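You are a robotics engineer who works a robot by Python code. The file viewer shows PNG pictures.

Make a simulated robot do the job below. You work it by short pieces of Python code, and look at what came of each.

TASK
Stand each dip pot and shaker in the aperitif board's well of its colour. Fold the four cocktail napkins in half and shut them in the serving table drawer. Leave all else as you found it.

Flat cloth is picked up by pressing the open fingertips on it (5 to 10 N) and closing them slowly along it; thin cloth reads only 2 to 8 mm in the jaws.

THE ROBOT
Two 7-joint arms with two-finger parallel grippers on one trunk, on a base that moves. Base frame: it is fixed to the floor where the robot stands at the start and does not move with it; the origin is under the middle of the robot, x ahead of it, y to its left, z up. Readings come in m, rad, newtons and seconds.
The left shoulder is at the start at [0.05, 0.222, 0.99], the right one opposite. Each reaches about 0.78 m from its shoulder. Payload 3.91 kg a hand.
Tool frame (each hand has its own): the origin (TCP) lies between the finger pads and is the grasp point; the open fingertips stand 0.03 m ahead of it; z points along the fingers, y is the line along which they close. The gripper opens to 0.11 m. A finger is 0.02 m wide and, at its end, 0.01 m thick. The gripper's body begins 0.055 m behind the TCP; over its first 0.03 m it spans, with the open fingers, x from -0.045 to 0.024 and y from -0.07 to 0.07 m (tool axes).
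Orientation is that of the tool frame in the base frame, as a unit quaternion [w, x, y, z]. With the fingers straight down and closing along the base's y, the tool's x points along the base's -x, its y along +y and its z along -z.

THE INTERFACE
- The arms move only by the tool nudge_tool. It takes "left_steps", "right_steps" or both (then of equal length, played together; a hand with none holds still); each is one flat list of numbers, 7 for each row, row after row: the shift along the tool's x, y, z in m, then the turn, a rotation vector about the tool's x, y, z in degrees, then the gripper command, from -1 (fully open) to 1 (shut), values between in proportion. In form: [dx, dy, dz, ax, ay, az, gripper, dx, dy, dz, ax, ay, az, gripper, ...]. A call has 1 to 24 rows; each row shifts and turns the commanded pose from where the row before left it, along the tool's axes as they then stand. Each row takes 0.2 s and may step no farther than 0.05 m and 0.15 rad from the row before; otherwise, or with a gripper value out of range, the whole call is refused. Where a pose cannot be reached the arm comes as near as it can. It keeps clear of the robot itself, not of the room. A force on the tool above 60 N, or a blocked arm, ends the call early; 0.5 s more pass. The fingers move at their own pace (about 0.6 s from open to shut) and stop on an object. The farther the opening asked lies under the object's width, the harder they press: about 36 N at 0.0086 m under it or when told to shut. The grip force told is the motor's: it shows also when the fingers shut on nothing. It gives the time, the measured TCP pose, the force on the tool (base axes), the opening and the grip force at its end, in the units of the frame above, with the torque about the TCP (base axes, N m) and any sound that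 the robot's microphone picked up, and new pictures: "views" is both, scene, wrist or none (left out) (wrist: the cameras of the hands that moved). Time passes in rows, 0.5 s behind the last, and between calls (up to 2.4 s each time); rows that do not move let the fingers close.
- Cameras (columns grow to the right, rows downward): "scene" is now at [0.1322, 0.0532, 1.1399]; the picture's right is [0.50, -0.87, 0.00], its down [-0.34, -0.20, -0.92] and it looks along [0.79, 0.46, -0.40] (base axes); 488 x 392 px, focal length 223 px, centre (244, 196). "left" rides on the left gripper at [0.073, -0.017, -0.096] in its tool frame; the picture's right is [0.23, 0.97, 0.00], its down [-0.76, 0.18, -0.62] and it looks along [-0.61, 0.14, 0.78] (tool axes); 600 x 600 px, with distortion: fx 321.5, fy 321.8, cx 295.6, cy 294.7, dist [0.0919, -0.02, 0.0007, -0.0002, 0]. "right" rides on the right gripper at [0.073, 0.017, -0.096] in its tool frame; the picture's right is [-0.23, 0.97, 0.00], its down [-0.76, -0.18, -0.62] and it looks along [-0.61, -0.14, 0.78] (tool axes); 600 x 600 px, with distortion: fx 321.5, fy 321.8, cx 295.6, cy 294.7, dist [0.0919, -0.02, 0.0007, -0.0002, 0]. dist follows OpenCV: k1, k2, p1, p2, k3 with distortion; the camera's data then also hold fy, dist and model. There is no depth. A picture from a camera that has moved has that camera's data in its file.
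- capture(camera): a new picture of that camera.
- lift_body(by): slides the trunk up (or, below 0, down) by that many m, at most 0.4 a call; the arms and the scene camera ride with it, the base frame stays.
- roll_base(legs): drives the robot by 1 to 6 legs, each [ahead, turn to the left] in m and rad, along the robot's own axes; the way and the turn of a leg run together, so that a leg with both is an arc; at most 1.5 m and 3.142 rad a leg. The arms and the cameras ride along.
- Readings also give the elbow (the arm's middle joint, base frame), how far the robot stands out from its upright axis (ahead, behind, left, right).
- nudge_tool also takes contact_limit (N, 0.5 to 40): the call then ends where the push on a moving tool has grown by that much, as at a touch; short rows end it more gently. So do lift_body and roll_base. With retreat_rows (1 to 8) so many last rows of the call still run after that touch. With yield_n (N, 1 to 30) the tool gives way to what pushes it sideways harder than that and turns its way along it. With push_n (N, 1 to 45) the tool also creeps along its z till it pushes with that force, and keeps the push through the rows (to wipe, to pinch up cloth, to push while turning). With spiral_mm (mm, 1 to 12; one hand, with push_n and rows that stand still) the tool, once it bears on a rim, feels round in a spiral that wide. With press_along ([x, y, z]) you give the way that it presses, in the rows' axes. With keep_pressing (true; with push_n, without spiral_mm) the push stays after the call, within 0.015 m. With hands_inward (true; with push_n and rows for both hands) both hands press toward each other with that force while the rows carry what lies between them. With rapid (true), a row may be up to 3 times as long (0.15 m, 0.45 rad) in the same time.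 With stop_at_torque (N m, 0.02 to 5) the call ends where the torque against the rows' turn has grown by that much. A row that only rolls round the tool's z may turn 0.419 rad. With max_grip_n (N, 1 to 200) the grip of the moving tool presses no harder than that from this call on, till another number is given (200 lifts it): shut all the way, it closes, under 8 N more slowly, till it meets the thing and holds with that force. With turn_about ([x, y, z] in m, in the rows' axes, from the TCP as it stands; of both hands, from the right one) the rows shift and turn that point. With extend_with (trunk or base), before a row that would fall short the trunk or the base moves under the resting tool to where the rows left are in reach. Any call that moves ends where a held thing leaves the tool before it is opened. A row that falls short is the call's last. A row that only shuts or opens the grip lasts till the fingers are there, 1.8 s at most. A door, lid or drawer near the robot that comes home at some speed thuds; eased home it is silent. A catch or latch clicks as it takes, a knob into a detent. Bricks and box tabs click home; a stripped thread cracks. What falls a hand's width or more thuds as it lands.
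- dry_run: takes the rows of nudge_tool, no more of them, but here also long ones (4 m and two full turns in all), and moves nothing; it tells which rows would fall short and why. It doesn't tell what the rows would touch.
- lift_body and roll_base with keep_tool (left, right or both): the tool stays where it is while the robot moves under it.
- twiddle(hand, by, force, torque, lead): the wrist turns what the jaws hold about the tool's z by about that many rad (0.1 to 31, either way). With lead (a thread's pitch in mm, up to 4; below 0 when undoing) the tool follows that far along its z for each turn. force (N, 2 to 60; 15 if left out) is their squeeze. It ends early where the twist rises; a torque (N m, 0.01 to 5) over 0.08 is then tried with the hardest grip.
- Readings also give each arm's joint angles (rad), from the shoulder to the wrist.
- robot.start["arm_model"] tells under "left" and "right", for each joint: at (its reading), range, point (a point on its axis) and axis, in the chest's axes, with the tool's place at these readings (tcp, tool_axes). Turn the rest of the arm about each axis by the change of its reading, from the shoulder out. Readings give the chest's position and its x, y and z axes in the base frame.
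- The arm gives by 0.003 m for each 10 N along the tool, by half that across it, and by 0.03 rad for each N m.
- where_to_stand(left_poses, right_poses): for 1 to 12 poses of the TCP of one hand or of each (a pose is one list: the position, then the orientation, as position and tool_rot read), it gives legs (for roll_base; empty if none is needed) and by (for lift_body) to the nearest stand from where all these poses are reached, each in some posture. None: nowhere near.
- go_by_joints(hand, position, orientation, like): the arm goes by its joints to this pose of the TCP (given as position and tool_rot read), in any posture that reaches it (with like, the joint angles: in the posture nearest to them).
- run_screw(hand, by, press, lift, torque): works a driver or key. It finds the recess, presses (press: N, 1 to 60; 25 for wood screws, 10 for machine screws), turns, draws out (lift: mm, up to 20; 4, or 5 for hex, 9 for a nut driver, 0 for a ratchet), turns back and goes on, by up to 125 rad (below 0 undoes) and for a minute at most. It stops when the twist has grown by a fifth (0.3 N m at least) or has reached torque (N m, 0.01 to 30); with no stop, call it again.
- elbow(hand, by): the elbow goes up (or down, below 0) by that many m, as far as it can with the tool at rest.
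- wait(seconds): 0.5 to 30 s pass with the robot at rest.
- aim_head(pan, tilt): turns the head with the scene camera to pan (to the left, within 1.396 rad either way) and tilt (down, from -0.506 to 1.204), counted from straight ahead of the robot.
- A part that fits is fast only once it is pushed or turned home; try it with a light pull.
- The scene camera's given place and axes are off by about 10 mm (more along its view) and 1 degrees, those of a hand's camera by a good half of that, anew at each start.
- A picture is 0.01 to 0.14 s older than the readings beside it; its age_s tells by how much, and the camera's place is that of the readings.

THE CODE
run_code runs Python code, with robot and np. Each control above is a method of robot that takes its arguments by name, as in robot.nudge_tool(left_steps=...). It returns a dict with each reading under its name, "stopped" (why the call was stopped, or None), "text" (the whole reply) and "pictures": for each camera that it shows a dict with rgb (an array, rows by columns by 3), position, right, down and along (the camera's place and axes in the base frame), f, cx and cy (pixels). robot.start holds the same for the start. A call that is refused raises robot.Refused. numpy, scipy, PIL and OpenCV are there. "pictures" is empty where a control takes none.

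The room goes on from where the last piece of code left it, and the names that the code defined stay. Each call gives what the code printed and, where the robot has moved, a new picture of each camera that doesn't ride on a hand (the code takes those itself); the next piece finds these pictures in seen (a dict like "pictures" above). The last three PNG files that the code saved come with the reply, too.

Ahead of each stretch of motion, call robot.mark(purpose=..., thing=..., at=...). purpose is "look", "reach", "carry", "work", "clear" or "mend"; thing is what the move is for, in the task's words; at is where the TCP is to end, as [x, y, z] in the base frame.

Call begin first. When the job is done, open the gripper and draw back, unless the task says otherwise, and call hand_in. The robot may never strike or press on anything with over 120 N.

Request:
begin()

```text
The code runs in /workdir/runs/start0.
time_s: 0.0
left_position: [0.454, 0.3596, 0.8558]
left_tool_rot: [0.0, 0.0, 1.0, 0.0]
left_wrist_force: [0.0, 0.0, 0.0]
left_wrist_torque: [0.0, 0.0, 0.0]
left_opening: 0.1099
left_finger_force: 0.1
left_joint angles: [-0.721, 2.244, 0.527, 1.632, 2.063, -1.262, 0.389]
left_elbow: [0.191, 0.449, 1.124]
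right_position: [0.4018, -0.0394, 0.8455]
right_tool_rot: [0.001, 0.0, 1.0, 0.0]
right_wrist_force: [0.0, 0.0, 0.0]
right_wrist_torque: [0.0, 0.0, 0.0]
right_opening: 0.1099
right_finger_force: 0.0
right_joint angles: [1.576, 0.389, -1.428, 1.784, -1.536, 1.71, -1.744]
right_elbow: [0.333, -0.317, 0.994]
trunk travel left (down, up): [-0.232, 0.25]
robot x, y, heading: [0.0003, -0.0001, 0.004]
stands out: [0.5, 0.29, 0.52, 0.37]
chest position: [-0.0, -0.0, 0.9901]
chest axes: [[1.0, 0.0, 0.0], [0.0, 1.0, 0.0], [0.0, 0.0, 1.0]]
head pan, tilt: [0.524, 0.408]
at 0 s; pictures: scene
```

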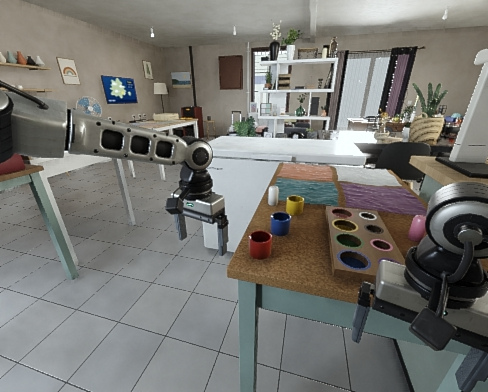

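```python
import numpy as np, cv2
from PIL import Image
print({k:v for k,v in robot.start.items() if k not in('pictures','text')})
def save(p,name,s=1):
    im=Image.fromarray(p['rgb'])
    if s!=1: im=im.resize((int(im.width*s),int(im.height*s)),Image.LANCZOS)
    im.save(name)
P={}
for c in ['scene','left','right']:
    r=robot.capture(camera=c)
    P[c]=r['pictures'][c]
    print({k:v for k,v in P[c].items() if k!='rgb'})
save(P['scene'],'s.png',3);save(P['left'],'l.png',1.5);save(P['right'],'r.png',1.5)
```

```text
{'stopped': None, 'time_s': 0.0, 'left_position': [0.454, 0.3596, 0.8558], 'left_tool_rot': [0.0, 0.0, 1.0, 0.0], 'left_wrist_force': [0.0, 0.0, 0.0], 'left_wrist_torque': [0.0, 0.0, 0.0], 'left_opening': 0.1099, 'left_finger_force': 0.1, 'left_joint angles': [-0.721, 2.244, 0.527, 1.632, 2.063, -1.262, 0.389], 'left_elbow': [0.191, 0.449, 1.124], 'right_position': [0.4018, -0.0394, 0.8455], 'right_tool_rot': [0.001, 0.0, 1.0, 0.0], 'right_wrist_force': [0.0, 0.0, 0.0], 'right_wrist_torque': [0.0, 0.0, 0.0], 'right_opening': 0.1099, 'right_finger_force': 0.0, 'right_joint angles': [1.576, 0.389, -1.428, 1.784, -1.536, 1.71, -1.744], 'right_elbow': [0.333, -0.317, 0.994], 'trunk travel left (down, up)': [-0.232, 0.25], 'robot x, y, heading': [0.0003, -0.0001, 0.004], 'stands out': [0.5, 0.29, 0.52, 0.37], 'chest position': [-0.0, -0.0, 0.9901], 'chest axes': [[1.0, 0.0, 0.0], [0.0, 1.0, 0.0], [0.0, 0.0, 1.0]], 'head pan, tilt': [0.524, 0.408], 'arm_model': {'left': {'at': [-0.72047, 2.24432, 0.52744, 1.63276, 2.06333, -1.26257, 0.38921], 'range': [[-1.15192, 2.96706], [-0.40143, 2.56563], [-2.56563, 2.56563], [0.03491, 2.51327], [-2.86234, 2.86234], [-2.00713, 2.00713], [-3.00197, 3.00197]], 'point': [[0.05, 0.1578, 0.0], [0.05, 0.2222, 0.0], [0.0867, 0.292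, 0.0418], [0.1906, 0.4486, 0.134], [0.2812, 0.4305, 0.1151], [0.4539, 0.3596, 0.0558], [0.4539, 0.3596, 0.0008]], 'axis': [[0.0, -1.0, 0.0], [0.7515, 0.0, -0.6598], [-0.4115, -0.7816, -0.4687], [-0.0674, 0.539, -0.8396], [-0.8817, 0.3617, 0.303], [-0.3796, -0.9252, -0.0002], [-0.0004, -0.0001, 1.0]], 'slides': [False, False, False, False, False, False, False], 'tcp': [0.454, 0.3596, -0.1342], 'tool_axes': [[-1.0, 0.0002, -0.0004], [0.0002, 1.0, 0.0001], [0.0004, 0.0001, -1.0]]}, 'right': {'at': [1.57621, 0.38938, -1.42803, 1.78442, -1.53606, 1.71025, -1.74358], 'range': [[-1.15192, 2.96706], [-0.40143, 2.56563], [-2.56563, 2.56563], [0.03491, 2.51327], [-2.86234, 2.86234], [-2.00713, 2.00713], [-3.00197, 3.00197]], 'point': [[0.05, -0.1578, 0.0], [0.05, -0.2222, 0.0], [0.1326, -0.2561, 0.0005], [0.3328, -0.3169, 0.0044], [0.3682, -0.2305, 0.018], [0.4015, -0.0395, 0.0454], [0.4016, -0.0395, -0.0096]], 'axis': [[0.0, -1.0, 0.0], [0.0055, 0.0, -1.0], [0.9252, -0.3796, 0.005], [-0.0594, -0.1316, 0.9895], [0.1702, 0.9754, 0.1399], [-0.9851, 0.1721, -0.0012], [0.0014, 0.0008, -1.0]], 'slides': [False, False, False, False, False, False, False], 'tcp': [0.4018, -0.0394, -0.1446], 'tool_axes': [[-1.0, 0.0002, -0.0014], [0.0001, 1.0, 0.0008], [0.0014, 0.0008, -1.0]]}}}
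{'position': array([0.1322, 0.0532, 1.1399]), 'right': array([ 0.5004, -0.8658,  0.    ]), 'down': array([-0.3434, -0.1984, -0.918 ]), 'along': array([ 0.7948,  0.4593, -0.3966]), 'f': 223.2, 'cx': 244.0, 'cy': 196.0, 'age_s': 0.035}
{'position': array([0.3812, 0.343 , 0.9511]), 'right': array([-2.289e-01,  9.735e-01,  3.000e-04]), 'down': array([0.7613, 0.1788, 0.6233]), 'along': array([ 0.6067,  0.1428, -0.782 ]), 'f': 321.5, 'cx': 295.6, 'cy': 294.7, 'fy': 321.8, 'dist': array([ 0.0919, -0.02  ,  0.0007, -0.0002,  0.    ]), 'model': 'radial', 'age_s': 0.044}
{'position': array([ 0.3291, -0.0226,  0.9417]), 'right': array([0.2256, 0.9742, 0.0013]), 'down': array([ 0.7613, -0.1772,  0.6237]), 'along': array([ 0.6078, -0.1397, -0.7816]), 'f': 321.5, 'cx': 295.6, 'cy': 294.7, 'fy': 321.8, 'dist': array([ 0.0919, -0.02  ,  0.0007, -0.0002,  0.    ]), 'model': 'radial', 'age_s': 0.045}
at 0 s; pictures: s.png, l.png, r.png
```

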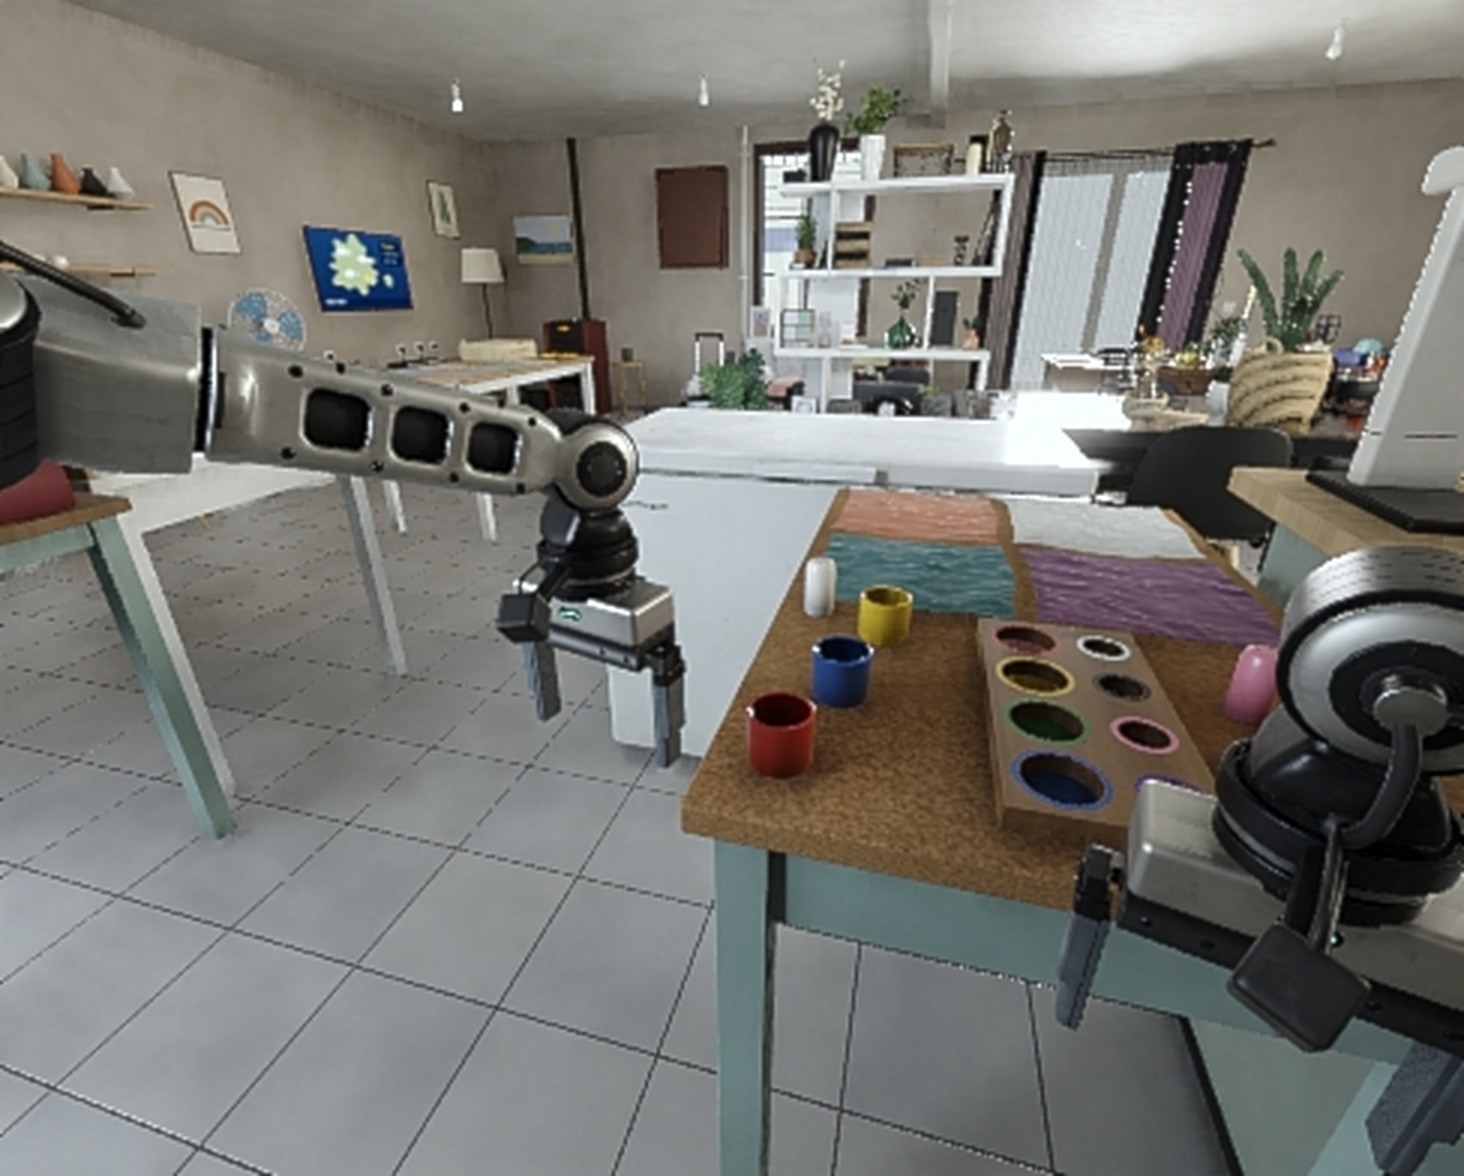

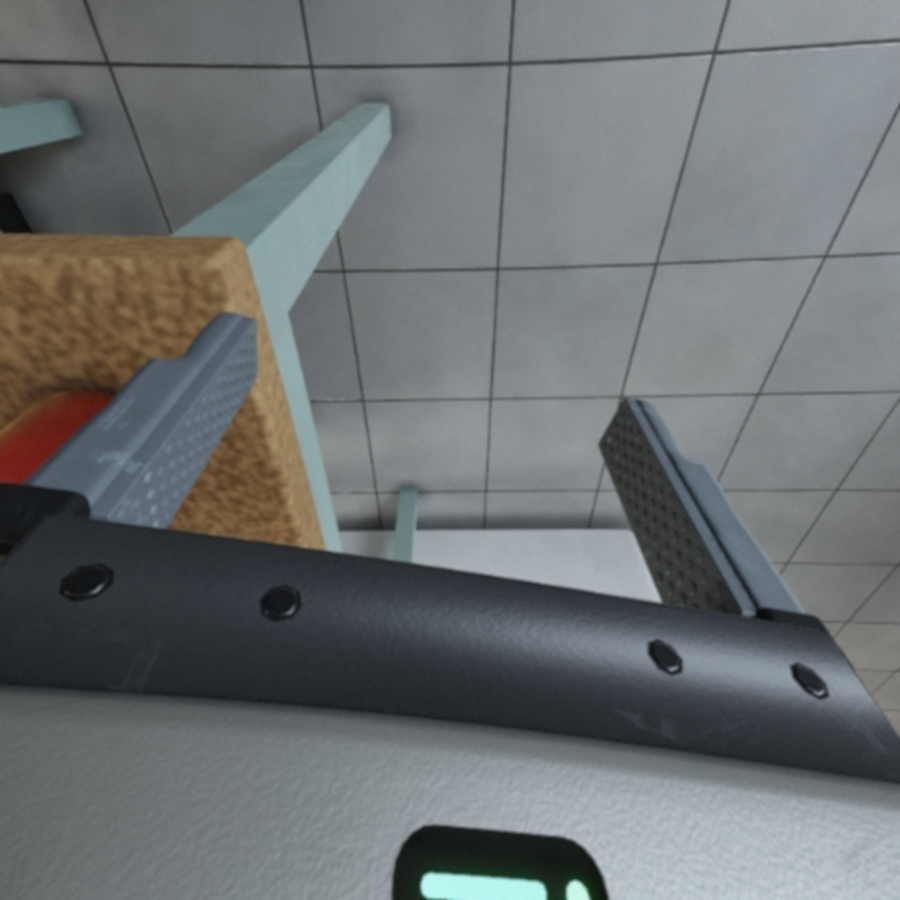

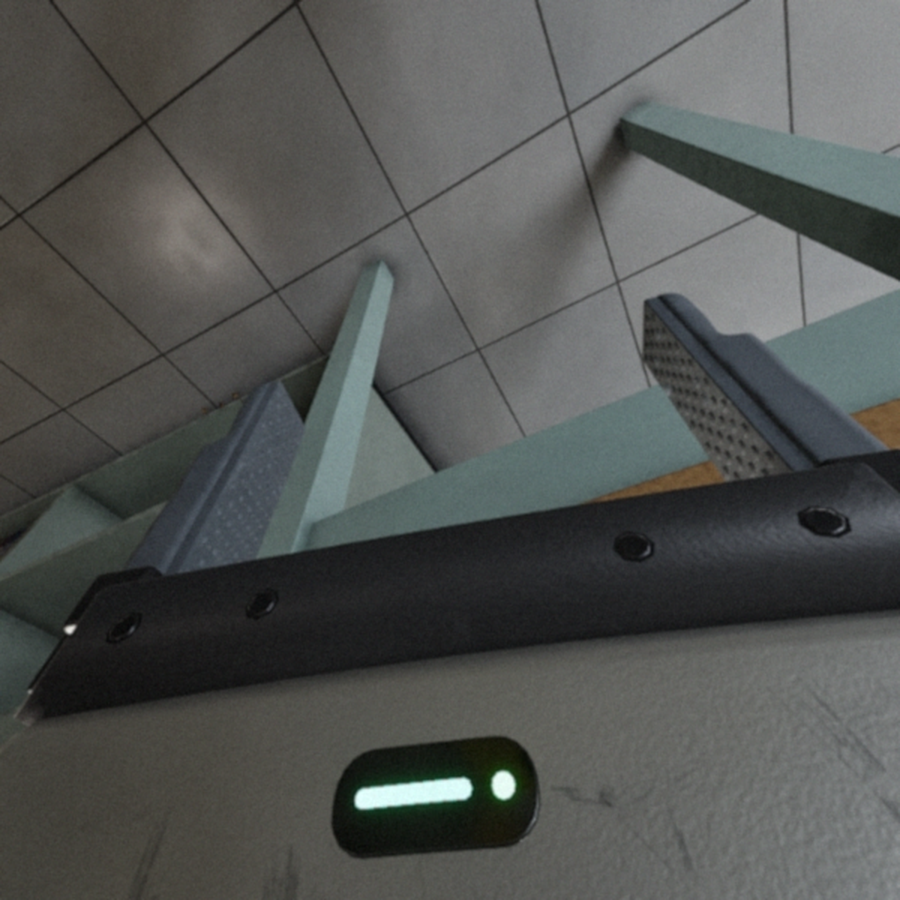

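```python
def ray(p,u,v):
    if 'dist' in p:
        K=np.array([[p['f'],0,p['cx']],[0,p['fy'],p['cy']],[0,0,1]])
        x,y=cv2.undistortPoints(np.array([[[u,v]]],float),K,np.array(p['dist']))[0,0]
    else:
        x=(u-p['cx'])/p['f'];y=(v-p['cy'])/p['f']
    d=np.array(p['along'])+x*np.array(p['right'])+y*np.array(p['down'])
    return np.array(p['position']),d/np.linalg.norm(d)
def onz(p,u,v,z):
    o,d=ray(p,u,v); return o+d*(z-o[2])/d[2]
def tri(obs):
    A=np.zeros((3,3));b=np.zeros(3);R=[]
    for p,u,v in obs:
        o,d=ray(p,u,v);M=np.eye(3)-np.outer(d,d);A+=M;b+=M@o;R.append((o,M))
    X=np.linalg.solve(A,b)
    return X,[np.linalg.norm(M@(X-o)) for o,M in R]
def proj(p,X):
    X=np.atleast_2d(X)-np.array(p['position'])
    z=X@np.array(p['along']);x=X@np.array(p['right'])/z;y=X@np.array(p['down'])/z
    if 'dist' in p:
        k1,k2,p1,p2,k3=p['dist'];r2=x*x+y*y;s=1+k1*r2+k2*r2**2+k3*r2**3
        x,y=x*s+2*p1*x*y+p2*(r2+2*x*x),y*s+p1*(r2+2*y*y)+2*p2*x*y
    return np.stack([p['cx']+p['f']*x,p['cy']+p.get('fy',p['f'])*y],1)
np.set_printoptions(precision=4,suppress=True)
S0=P['scene'];L0=P['left'];R0=P['right']
print(tri([(S0,683/3,797/3),(L0,243/1.5,243/1.5)]))
print(onz(S0,218/3,835/3,0), onz(L0,385/1.5,105/1.5,0),onz(R0,640/1.5,105/1.5,0),onz(R0,383/1.5,263/1.5,0),onz(L0,408/1.5,490/1.5,0))
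robot.mark(purpose='look',thing='serving table',at=[0.454,0.36,0.856])
r=robot.aim_head(pan=0.0,tilt=0.5)
S1=r['pictures']['scene'];save(S1,'s.png',3);print({k:v for k,v in S1.items() if k!='rgb'})
```

```text
(array([0.4503, 0.2881, 0.7938]), [np.float64(0.009741288082979704), np.float64(0.009741288082979646)])
[0.5725 1.6822 0.    ] [0.4769 0.2709 0.    ] [0.4766 0.2591 0.    ] [ 0.6097 -0.2046  0.    ] [1.3043 0.4608 0.    ]
{'position': array([0.1443, 0.0001, 1.1301]), 'right': array([ 0.0015, -1.    ,  0.    ]), 'down': array([-0.4796, -0.0007, -0.8775]), 'along': array([ 0.8775,  0.0013, -0.4796]), 'f': 223.2, 'cx': 244.0, 'cy': 196.0, 'age_s': 0.021}
at 1 s; pictures: scene, s.png
```

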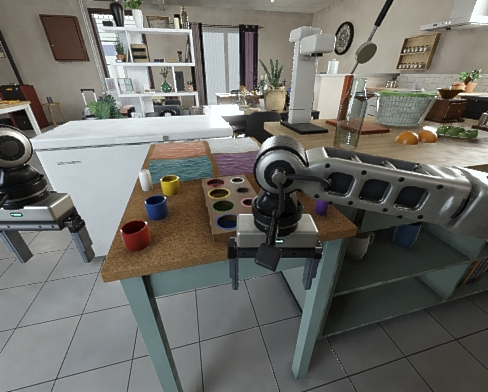

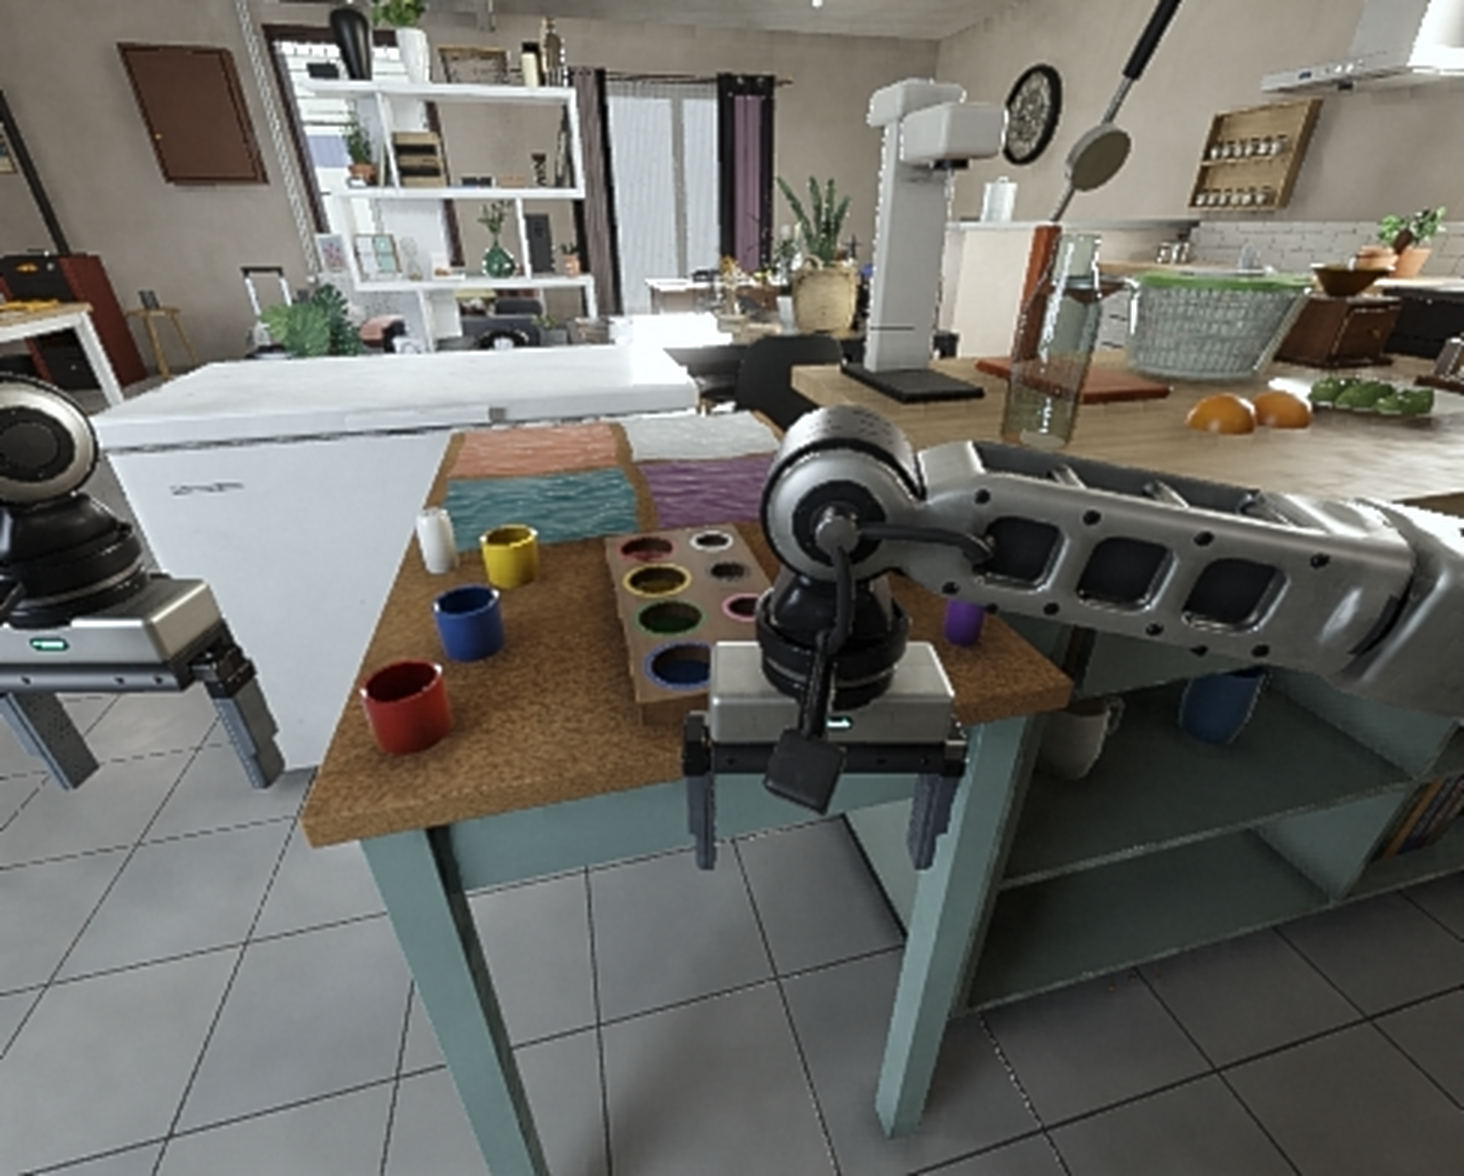

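```python
def crop(p,box,s,name,grid=None):
    from PIL import ImageDraw
    im=Image.fromarray(p['rgb']).crop(box); im=im.resize((int(im.width*s),int(im.height*s)),Image.BICUBIC)
    if grid:
        d=ImageDraw.Draw(im)
        for u in range((box[0]//grid+1)*grid,box[2],grid):
            x=(u-box[0]+.5)*s; d.line([(x,0),(x,8)],fill=(255,255,0)); d.text((x+2,8),str(u),fill=(255,255,0))
        for v in range((box[1]//grid+1)*grid,box[3],grid):
            y=(v-box[1]+.5)*s; d.line([(0,y),(8,y)],fill=(255,255,0)); d.text((10,y-5),str(v),fill=(255,255,0))
    im.save(name)
def multi(cam,n=6):
    ps=[robot.capture(camera=cam)['pictures'][cam] for i in range(n)]
    p=dict(ps[-1]); p['rgb']=np.mean([q['rgb'].astype(float) for q in ps],0).round().astype(np.uint8); return p
S1=multi('scene')
crop(S1,(90,125,370,295),5,'a.png',20)
crop(S0,(215,150,470,320),5,'b.png',20)
for z in (0.78,0.80,0.82):
    print(z,[onz(S1,u/3,v/3,z) for u,v in [(303,820),(1070,680),(452,432),(760,411)]], onz(S0,683/3,797/3,z),onz(L0,243/1.5,243/1.5,z))
```

```text
0.78 [array([0.4617, 0.2868, 0.78  ]), array([ 0.6182, -0.2937,  0.78  ]), array([1.4021, 0.534 , 0.78  ]), array([ 1.5642, -0.0569,  0.78  ])] [0.4752 0.2959 0.78  ] [0.4464 0.2895 0.78  ]
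0.8 [array([0.4435, 0.2704, 0.8   ]), array([ 0.5911, -0.2769,  0.8   ]), array([1.3303, 0.5035, 0.8   ]), array([ 1.483 , -0.0537,  0.8   ])] [0.4561 0.2824 0.8   ] [0.4388 0.2958 0.8   ]
0.82 [array([0.4254, 0.254 , 0.82  ]), array([ 0.564 , -0.2601,  0.82  ]), array([1.2584, 0.473 , 0.82  ]), array([ 1.4019, -0.0504,  0.82  ])] [0.4371 0.269  0.82  ] [0.4312 0.302  0.82  ]
at 1 s; pictures: a.png, b.png
```

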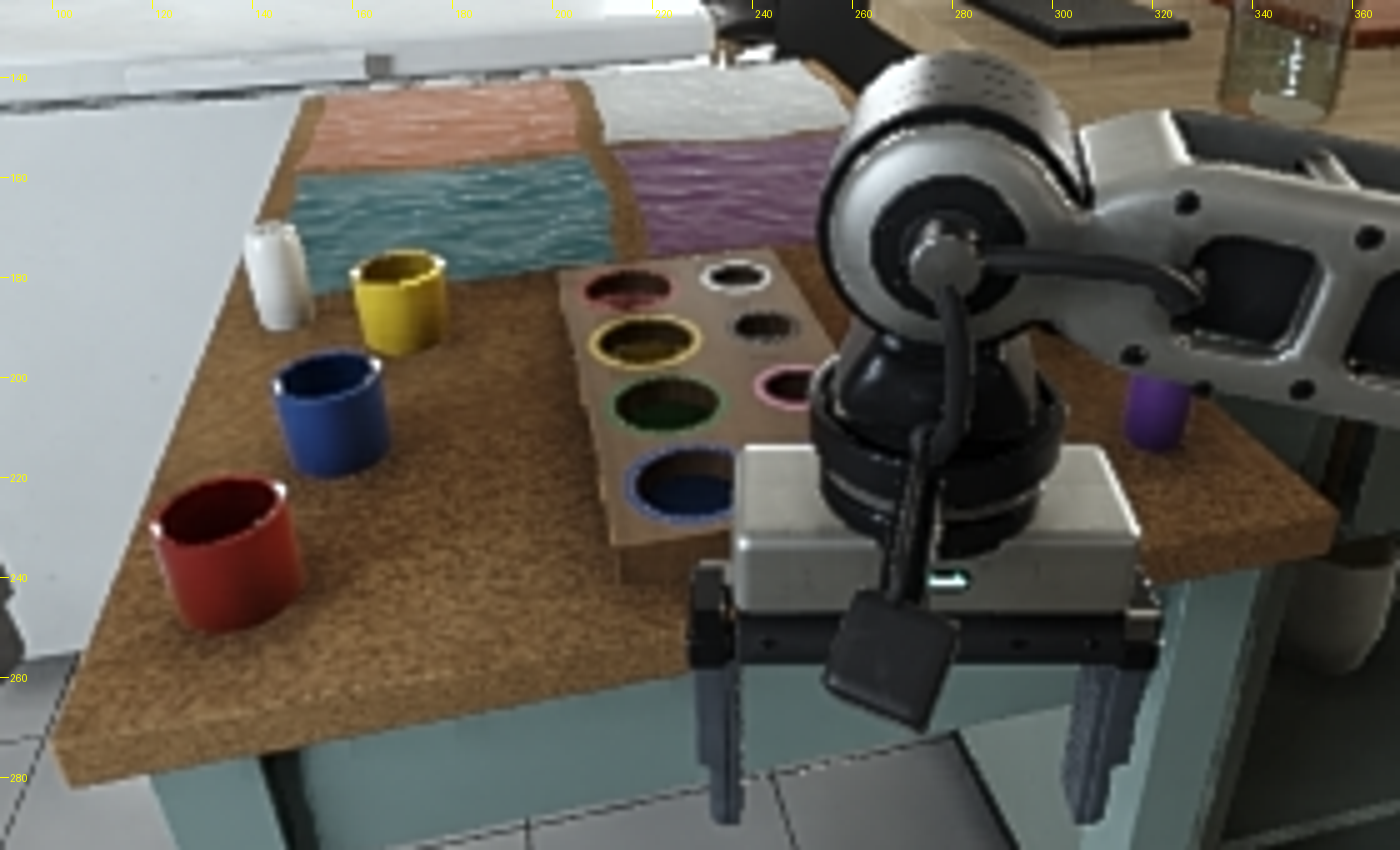

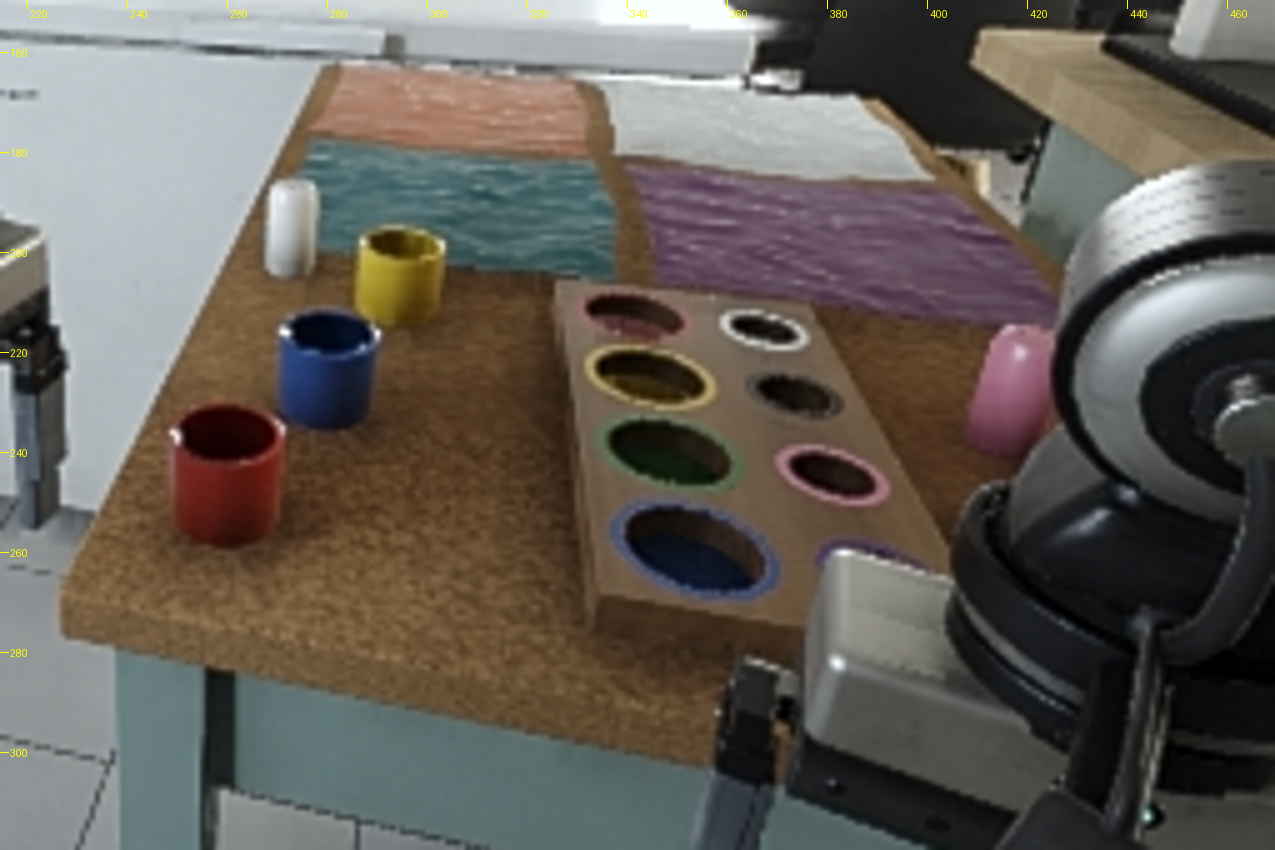

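```python
from scipy.spatial.transform import Rotation as Rot, Slerp
from scipy.optimize import least_squares
from PIL import ImageDraw
def q2R(q): return Rot.from_quat([q[1],q[2],q[3],q[0]]).as_matrix()
def R2q(R):
    q=Rot.from_matrix(R).as_quat(); return [float(q[3]),float(q[0]),float(q[1]),float(q[2])]
ST=robot.capture(camera='left'); print(ST.keys()); print(ST['text'][:600])
Lm=multi('left');Rm=multi('right')
def overlay(p,pts,box,s,name):
    im=Image.fromarray(p['rgb']).crop(box); im=im.resize((int(im.width*s),int(im.height*s)),Image.BICUBIC)
    d=ImageDraw.Draw(im)
    for u,v in pts:
        x=(u-box[0]+.5)*s;y=(v-box[1]+.5)*s; d.ellipse([x-2,y-2,x+2,y+2],outline=(255,0,0))
    for u in range((box[0]//10+1)*10,box[2],10):
        x=(u-box[0]+.5)*s; d.line([(x,0),(x,8)],fill=(255,255,0)); d.text((x+2,8),str(u),fill=(255,255,0))
    for v in range((box[1]//10+1)*10,box[3],10):
        y=(v-box[1]+.5)*s; d.line([(0,y),(8,y)],fill=(255,255,0)); d.text((10,y-5),str(v),fill=(255,255,0))
    if name: im.save(name)
    return im
def hcat(ims,name):
    W=sum(i.width for i in ims);H=max(i.height for i in ims);o=Image.new('RGB',(W,H));x=0
    for i in ims:o.paste(i,(x,0));x+=i.width
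    o.save(name)
for h,p in(('left',Lm),('right',Rm)):
    T=np.array(robot.start[h+'_position']);R=q2R(robot.start[h+'_tool_rot'])
    ims=[]
    for sy in(-1,1):
        pts=np.array([[x,sy*y,z] for x in(-.01,.01) for y in(.055,) for z in (0.03,0.02,0.01,0,-0.01,-.02)]+[[.01,sy*.065,.03]])
        uv=proj(p,T+pts@R.T); print(h,sy,uv[[0,6]])
        c=uv[6].astype(int)
        ims.append(overlay(p,uv,(c[0]-60,c[1]-30,c[0]+60,c[1]+120),6,None))
    hcat(ims,h+'.png')
print(onz(S1,317,338,0),onz(S1,302,378,0),onz(S1,295,374,0),onz(S1,280,272,0), onz(S1,96,257,0))
```

```text
dict_keys(['stopped', 'text', 'taken', 'pictures'])
taken
left -1 [[166.6168 244.5095]
 [165.482  201.3148]]
left 1 [[399.4364 290.1024]
 [418.7533 255.7639]]
right -1 [[190.3517 288.6752]
 [171.1134 254.261 ]]
right 1 [[421.9687 243.6975]
 [423.0202 200.6776]]
[ 0.7681 -0.3551  0.    ] [ 0.6046 -0.2449  0.    ] [ 0.619  -0.2181  0.    ] [ 1.1816 -0.2325  0.    ] [1.3153 1.0434 0.    ]
at 1 s; pictures: left.png, right.png
```

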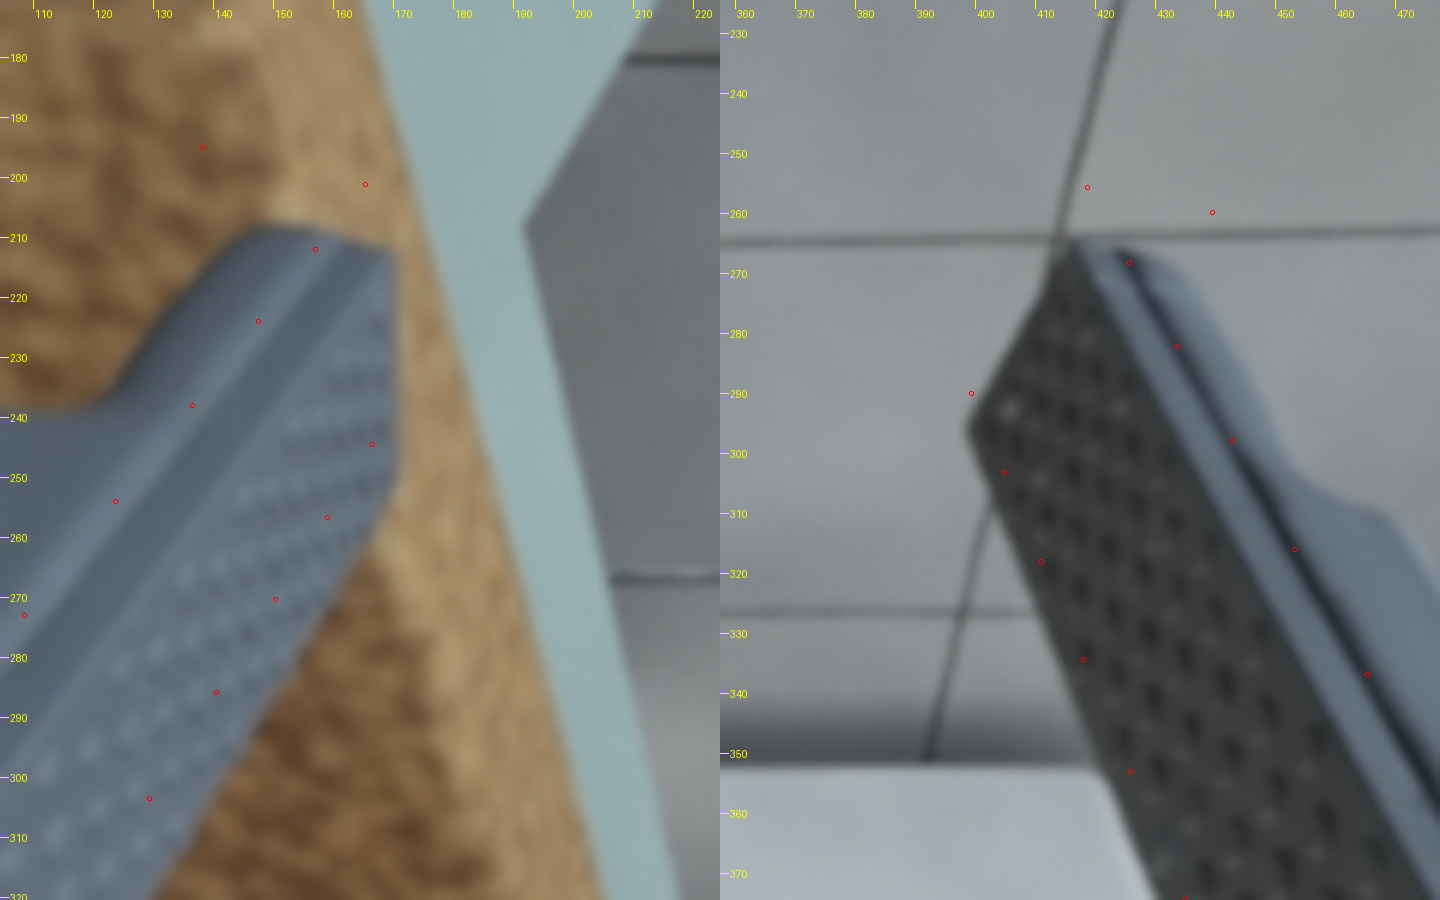

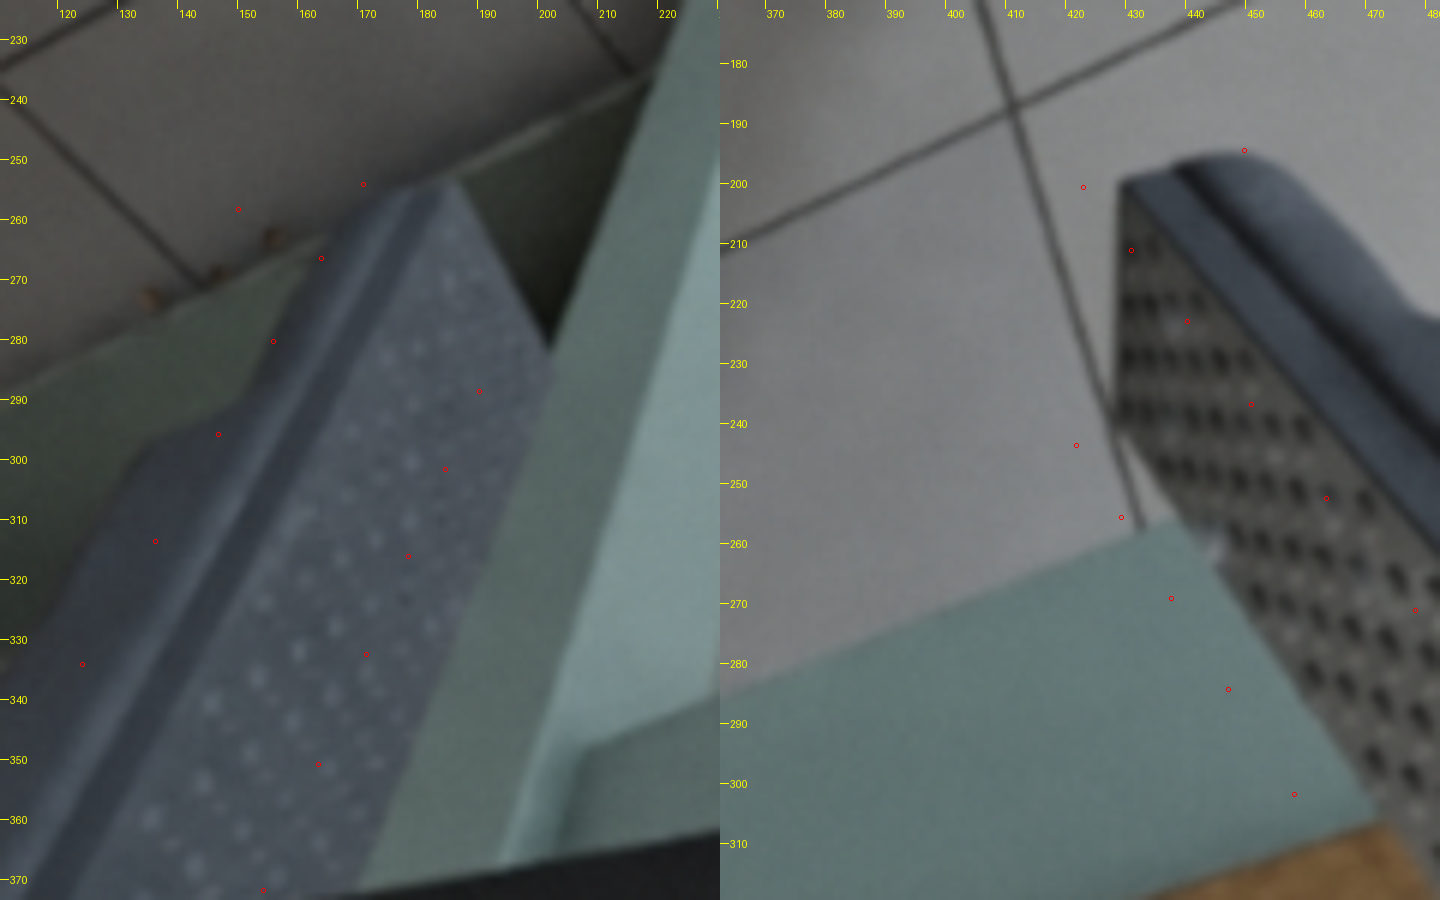

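```python
CUR=dict(robot.start); GRIP={'left':-1.0,'right':-1.0}
def upd(r):
    for k,v in r.items():
        if k not in('pictures','text'): CUR[k]=v
    return r
def pose(h): return np.array(CUR[h+'_position'],float),q2R(CUR[h+'_tool_rot'])
def g_of(w): return float(np.clip(1-2*w/0.11,-1,1))
RD=np.diag([-1.,1,-1])
def Rz(a): return Rot.from_euler('z',a,degrees=True).as_matrix()
def Ry(a): return Rot.from_euler('y',a,degrees=True).as_matrix()
def Rx(a): return Rot.from_euler('x',a,degrees=True).as_matrix()
def ori(yaw,tilt=0,roll=0):
    # fingers down, leaning ahead (along yaw) by tilt, leaning to the left by roll
    return Rz(yaw)@Ry(-tilt)@Rx(roll)@RD
def dense(p0,R0,g0,wps,rad=0.04):
    Ps=[np.array(p0,float)]+[np.array(w[0],float) for w in wps]
    Rs=[R0]+[w[1] for w in wps]; Gs=[g0]
    for w in wps: Gs.append(Gs[-1] if len(w)<3 or w[2] is None else w[2])
    n=len(wps); sl=Slerp(np.arange(n+1),Rot.from_matrix(np.array(Rs)))
    t=np.linspace(0,n,n*60+1); X=np.stack([np.interp(t,np.arange(n+1),np.array(Ps)[:,i]) for i in range(3)],1)
    for k in range(1,n):
        la=np.linalg.norm(Ps[k]-Ps[k-1]);lb=np.linalg.norm(Ps[k+1]-Ps[k])
        rr=wps[k-1][3] if len(wps[k-1])>3 else rad
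        if min(la,lb)<1e-6 or rr<=0: continue
        fa=min(rr/la,.5);fb=min(rr/lb,.5)
        A=Ps[k]+(Ps[k-1]-Ps[k])*fa;B=Ps[k]+(Ps[k+1]-Ps[k])*fb
        m=(t>=k-fa)&(t<=k+fb); s=np.where(t[m]<=k,(t[m]-(k-fa))/fa*.5,.5+(t[m]-k)/fb*.5)[:,None]
        X[m]=(1-s)**2*A+2*s*(1-s)*Ps[k]+s*s*B
    return t,X,sl,np.interp(t,np.arange(n+1),Gs)
def sample(D,step,astep,n=None,ease=True):
    t,X,sl,G=D; Rr=sl(t)
    c=np.maximum(np.linalg.norm(np.diff(X,axis=0),axis=1)/step,(Rr[:-1].inv()*Rr[1:]).magnitude()/astep)
    c=np.maximum(c,np.abs(np.diff(G))/0.7)+1e-9
    c=np.r_[0,np.cumsum(c)]
    def wts(n):
        w=np.ones(n)
        if ease and n>=4: w[0]=.55;w[-1]=.4;w[-2]=.8
        return w
    if n is None:
        n=1
        while wts(n).sum()<c[-1]-1e-6: n+=1
        return n
    w=wts(n); s=np.cumsum(w)/w.sum()*c[-1]; tt=np.clip(np.interp(s,c,t),0,t[-1])
    return [(np.array([np.interp(a,t,X[:,i]) for i in range(3)]),sl(a).as_matrix(),float(np.interp(a,t,G))) for a in tt]
def torows(p,R,seq):
    rows=[]
    for q,Q,g in seq:
        rows.append(list(R.T@(q-p))+list(np.degrees(Rot.from_matrix(R.T@Q).as_rotvec()))+[float(np.clip(g,-1,1))]); p,R=q,Q
    return rows
def brief(r,hs=('left','right')):
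    print('t',r.get('time_s'),'stopped:',r.get('stopped'))
    for h in hs:
        print(' ',h,r[h+'_position'],'F',r[h+'_wrist_force'],'open',r[h+'_opening'],'gf',r[h+'_finger_force'],'elbow',r[h+'_elbow'],'q',r[h+'_joint angles'])
    known=('left_','right_','time_s','trunk travel','robot x','stands out','chest','head pan')
    for l in r['text'].split('\n'):
        if not l.startswith(known): print('  >',l)
def plan(left=None,right=None,step=0.045,astep=0.135,rad=0.04,hold=0,ease=True):
    W={h:w for h,w in(('left',left),('right',right)) if w}
    D={h:dense(*pose(h),GRIP[h],w,rad) for h,w in W.items()}
    n=max(sample(d,step,astep,ease=ease) for d in D.values())
    seqs={h:sample(d,step,astep,n,ease) for h,d in D.items()}
    for h in seqs: seqs[h]+= [seqs[h][-1]]*hold
    return seqs
def run(seqs,dry=False,quiet=False,**kw):
    rows={h:torows(*pose(h),s) for h,s in seqs.items()}; n=len(next(iter(rows.values())))
    if dry:
        if n>24:
            k=int(np.ceil(n/24)); rows={h:torows(*pose(h),s[(n-1)%k::k]) for h,s in seqs.items()}
        r=robot.dry_run(**{h+'_steps':[float(x) for row in v for x in row] for h,v in rows.items()}); print(n,'rows',r['text']); return r
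    for i in range(0,n,24):
        r=upd(robot.nudge_tool(**{h+'_steps':[float(x) for row in v[i:i+24] for x in row] for h,v in rows.items()},**kw))
        for h in rows: GRIP[h]=rows[h][min(i+23,n-1)][6]
        if r['stopped']: break
    if not quiet: brief(r,list(rows))
    for h in seqs:
        p,R=pose(h); print('  ',h,n,'rows; err mm',np.round((p-seqs[h][-1][0])*1000,1),'deg',round(np.degrees(Rot.from_matrix(R.T@seqs[h][-1][1]).magnitude()),2))
    return r
def move(left=None,right=None,step=0.045,astep=0.135,rad=0.04,hold=0,ease=True,dry=False,**kw):
    return run(plan(left,right,step,astep,rad,hold,ease),dry=dry,**kw)
SH=[]
def shot(cam,n=3):
    p=multi(cam,n); p['cam']=cam; p['st']={k:v for k,v in CUR.items()}; SH.append(p); p['id']=len(SH)-1; return p
for p,c in((Lm,'left'),(Rm,'right'),(S0,'scene'),(S1,'scene')):
    p['cam']=c;p['st']=dict(CUR);SH.append(p);p['id']=len(SH)-1
robot.mark(purpose='look',thing='dip pots, shakers and aperitif board',at=[0.42,-0.33,0.97])
r=upd(robot.lift_body(by=0.12)); brief(r)
r=move(right=[([0.42,-0.33,0.97],ori(5,10))])
r=upd(robot.aim_head(pan=0.0,tilt=0.95))
S2=shot('scene',6);save(S2,'s.png',3);print(r['stands out'])
```

```text
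t 3.3 stopped: None
  left [0.4538, 0.3597, 0.9748] F [2.3, -1.0, 1.7] open 0.1099 gf 0.1 elbow [0.191, 0.448, 1.243] q [-0.717, 2.246, 0.524, 1.634, 2.066, -1.262, 0.387]
  right [0.4015, -0.0393, 0.965] F [1.1, 0.1, -0.5] open 0.1099 gf 0.0 elbow [0.333, -0.317, 1.114] q [1.58, 0.389, -1.429, 1.784, -1.532, 1.709, -1.744]
t 5.3 stopped: None
  right [0.4205, -0.331, 0.9697] F [1.5, 1.9, -1.1] open 0.1099 gf 0.1 elbow [0.158, -0.5, 1.106] q [1.497, 1.265, -1.321, 1.957, -1.614, 1.602, -2.543]
  > right joints allow a turn about the tool's z of: [5.411, -0.349]
   right 8 rows; err mm [ 0.5 -1.  -0.3] deg 0.54
[0.5, 0.29, 0.52, 0.56]
at 7 s; pictures: scene, s.png
```

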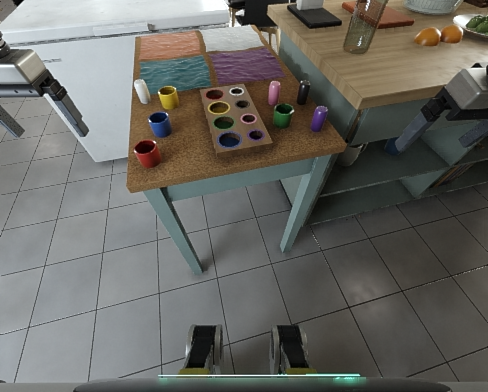

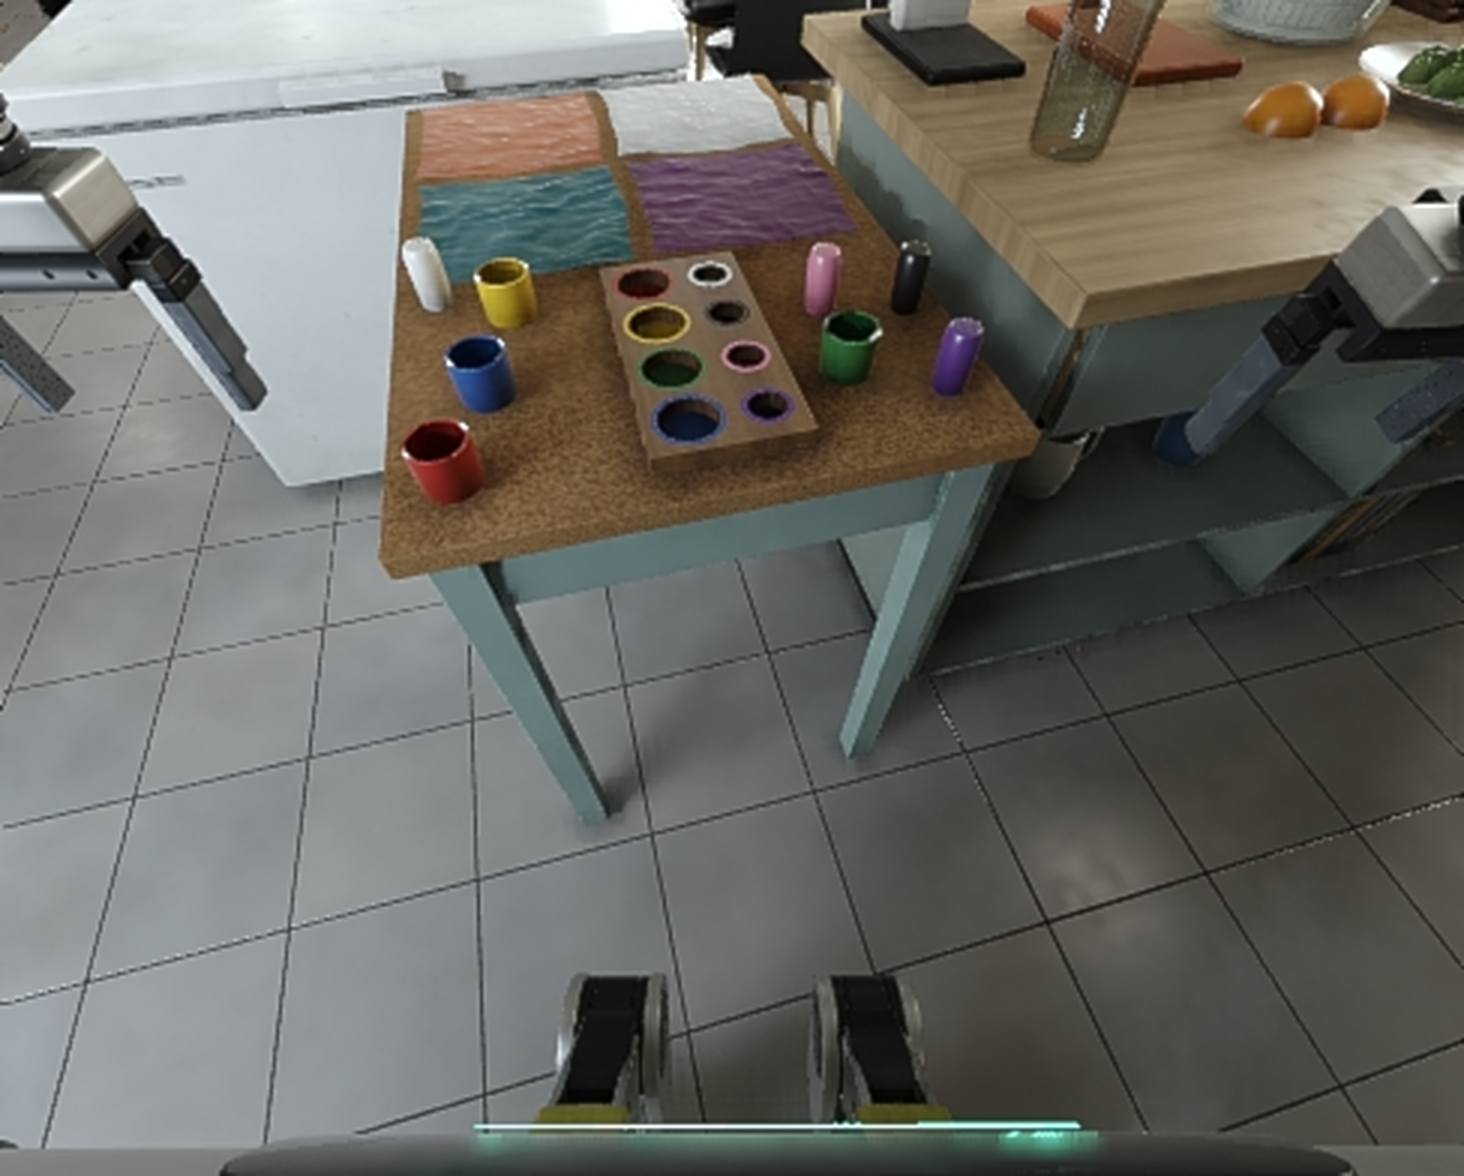

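```python
crop(S2,(120,70,240,200),9,'a.png',10)
crop(S2,(225,65,355,165),10,'b.png',10)
crop(S2,(120,15,300,100),8,'c.png',10)
print({k:v for k,v in S2.items() if k not in('rgb','st')})
for z in(.77,.78,.79):
    print(z,[onz(S2,u/3-.33,v/3-.33,z) for u,v in[(381,560),(1040,432),(408,110),(762,74)]])
print(onz(S2,590/3,825/3,0),onz(S2,852/3,758/3,0),onz(S2,288/3,486/3,0), onz(S2,918/3,678/3,0))
for z in(.88,.9,.92): print(onz(S2,1085/3,293/3,z),onz(S2,803/3,15/3,z))
```

```text
{'position': array([0.1217, 0.0001, 1.2066]), 'right': array([ 0.0013, -1.    ,  0.    ]), 'down': array([-0.8123, -0.0011, -0.5833]), 'along': array([ 0.5833,  0.0008, -0.8123]), 'f': 223.2, 'cx': 244.0, 'cy': 196.0, 'age_s': 0.026, 'cam': 'scene', 'id': 4}
0.77 [array([0.4644, 0.2922, 0.77  ]), array([ 0.6222, -0.2955,  0.77  ]), array([1.4079, 0.5383, 0.77  ]), array([ 1.572 , -0.0499,  0.77  ])]
0.78 [array([0.4566, 0.2855, 0.78  ]), array([ 0.6107, -0.2888,  0.78  ]), array([1.3784, 0.5259, 0.78  ]), array([ 1.5388, -0.0488,  0.78  ])]
0.79 [array([0.4487, 0.2788, 0.79  ]), array([ 0.5992, -0.282 ,  0.79  ]), array([1.3489, 0.5136, 0.79  ]), array([ 1.5056, -0.0476,  0.79  ])]
[0.4717 0.2518 0.    ] [ 0.5957 -0.2244  0.    ] [1.2995 1.1076 0.    ] [ 0.7645 -0.3753  0.    ]
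[ 0.6756 -0.3092  0.88  ] [ 1.4552 -0.1087  0.88  ]
[ 0.6417 -0.2903  0.9   ] [ 1.3735 -0.102   0.9   ]
[ 0.6078 -0.2713  0.92  ] [ 1.2919 -0.0953  0.92  ]
at 7 s; pictures: a.png, b.png, c.png
```

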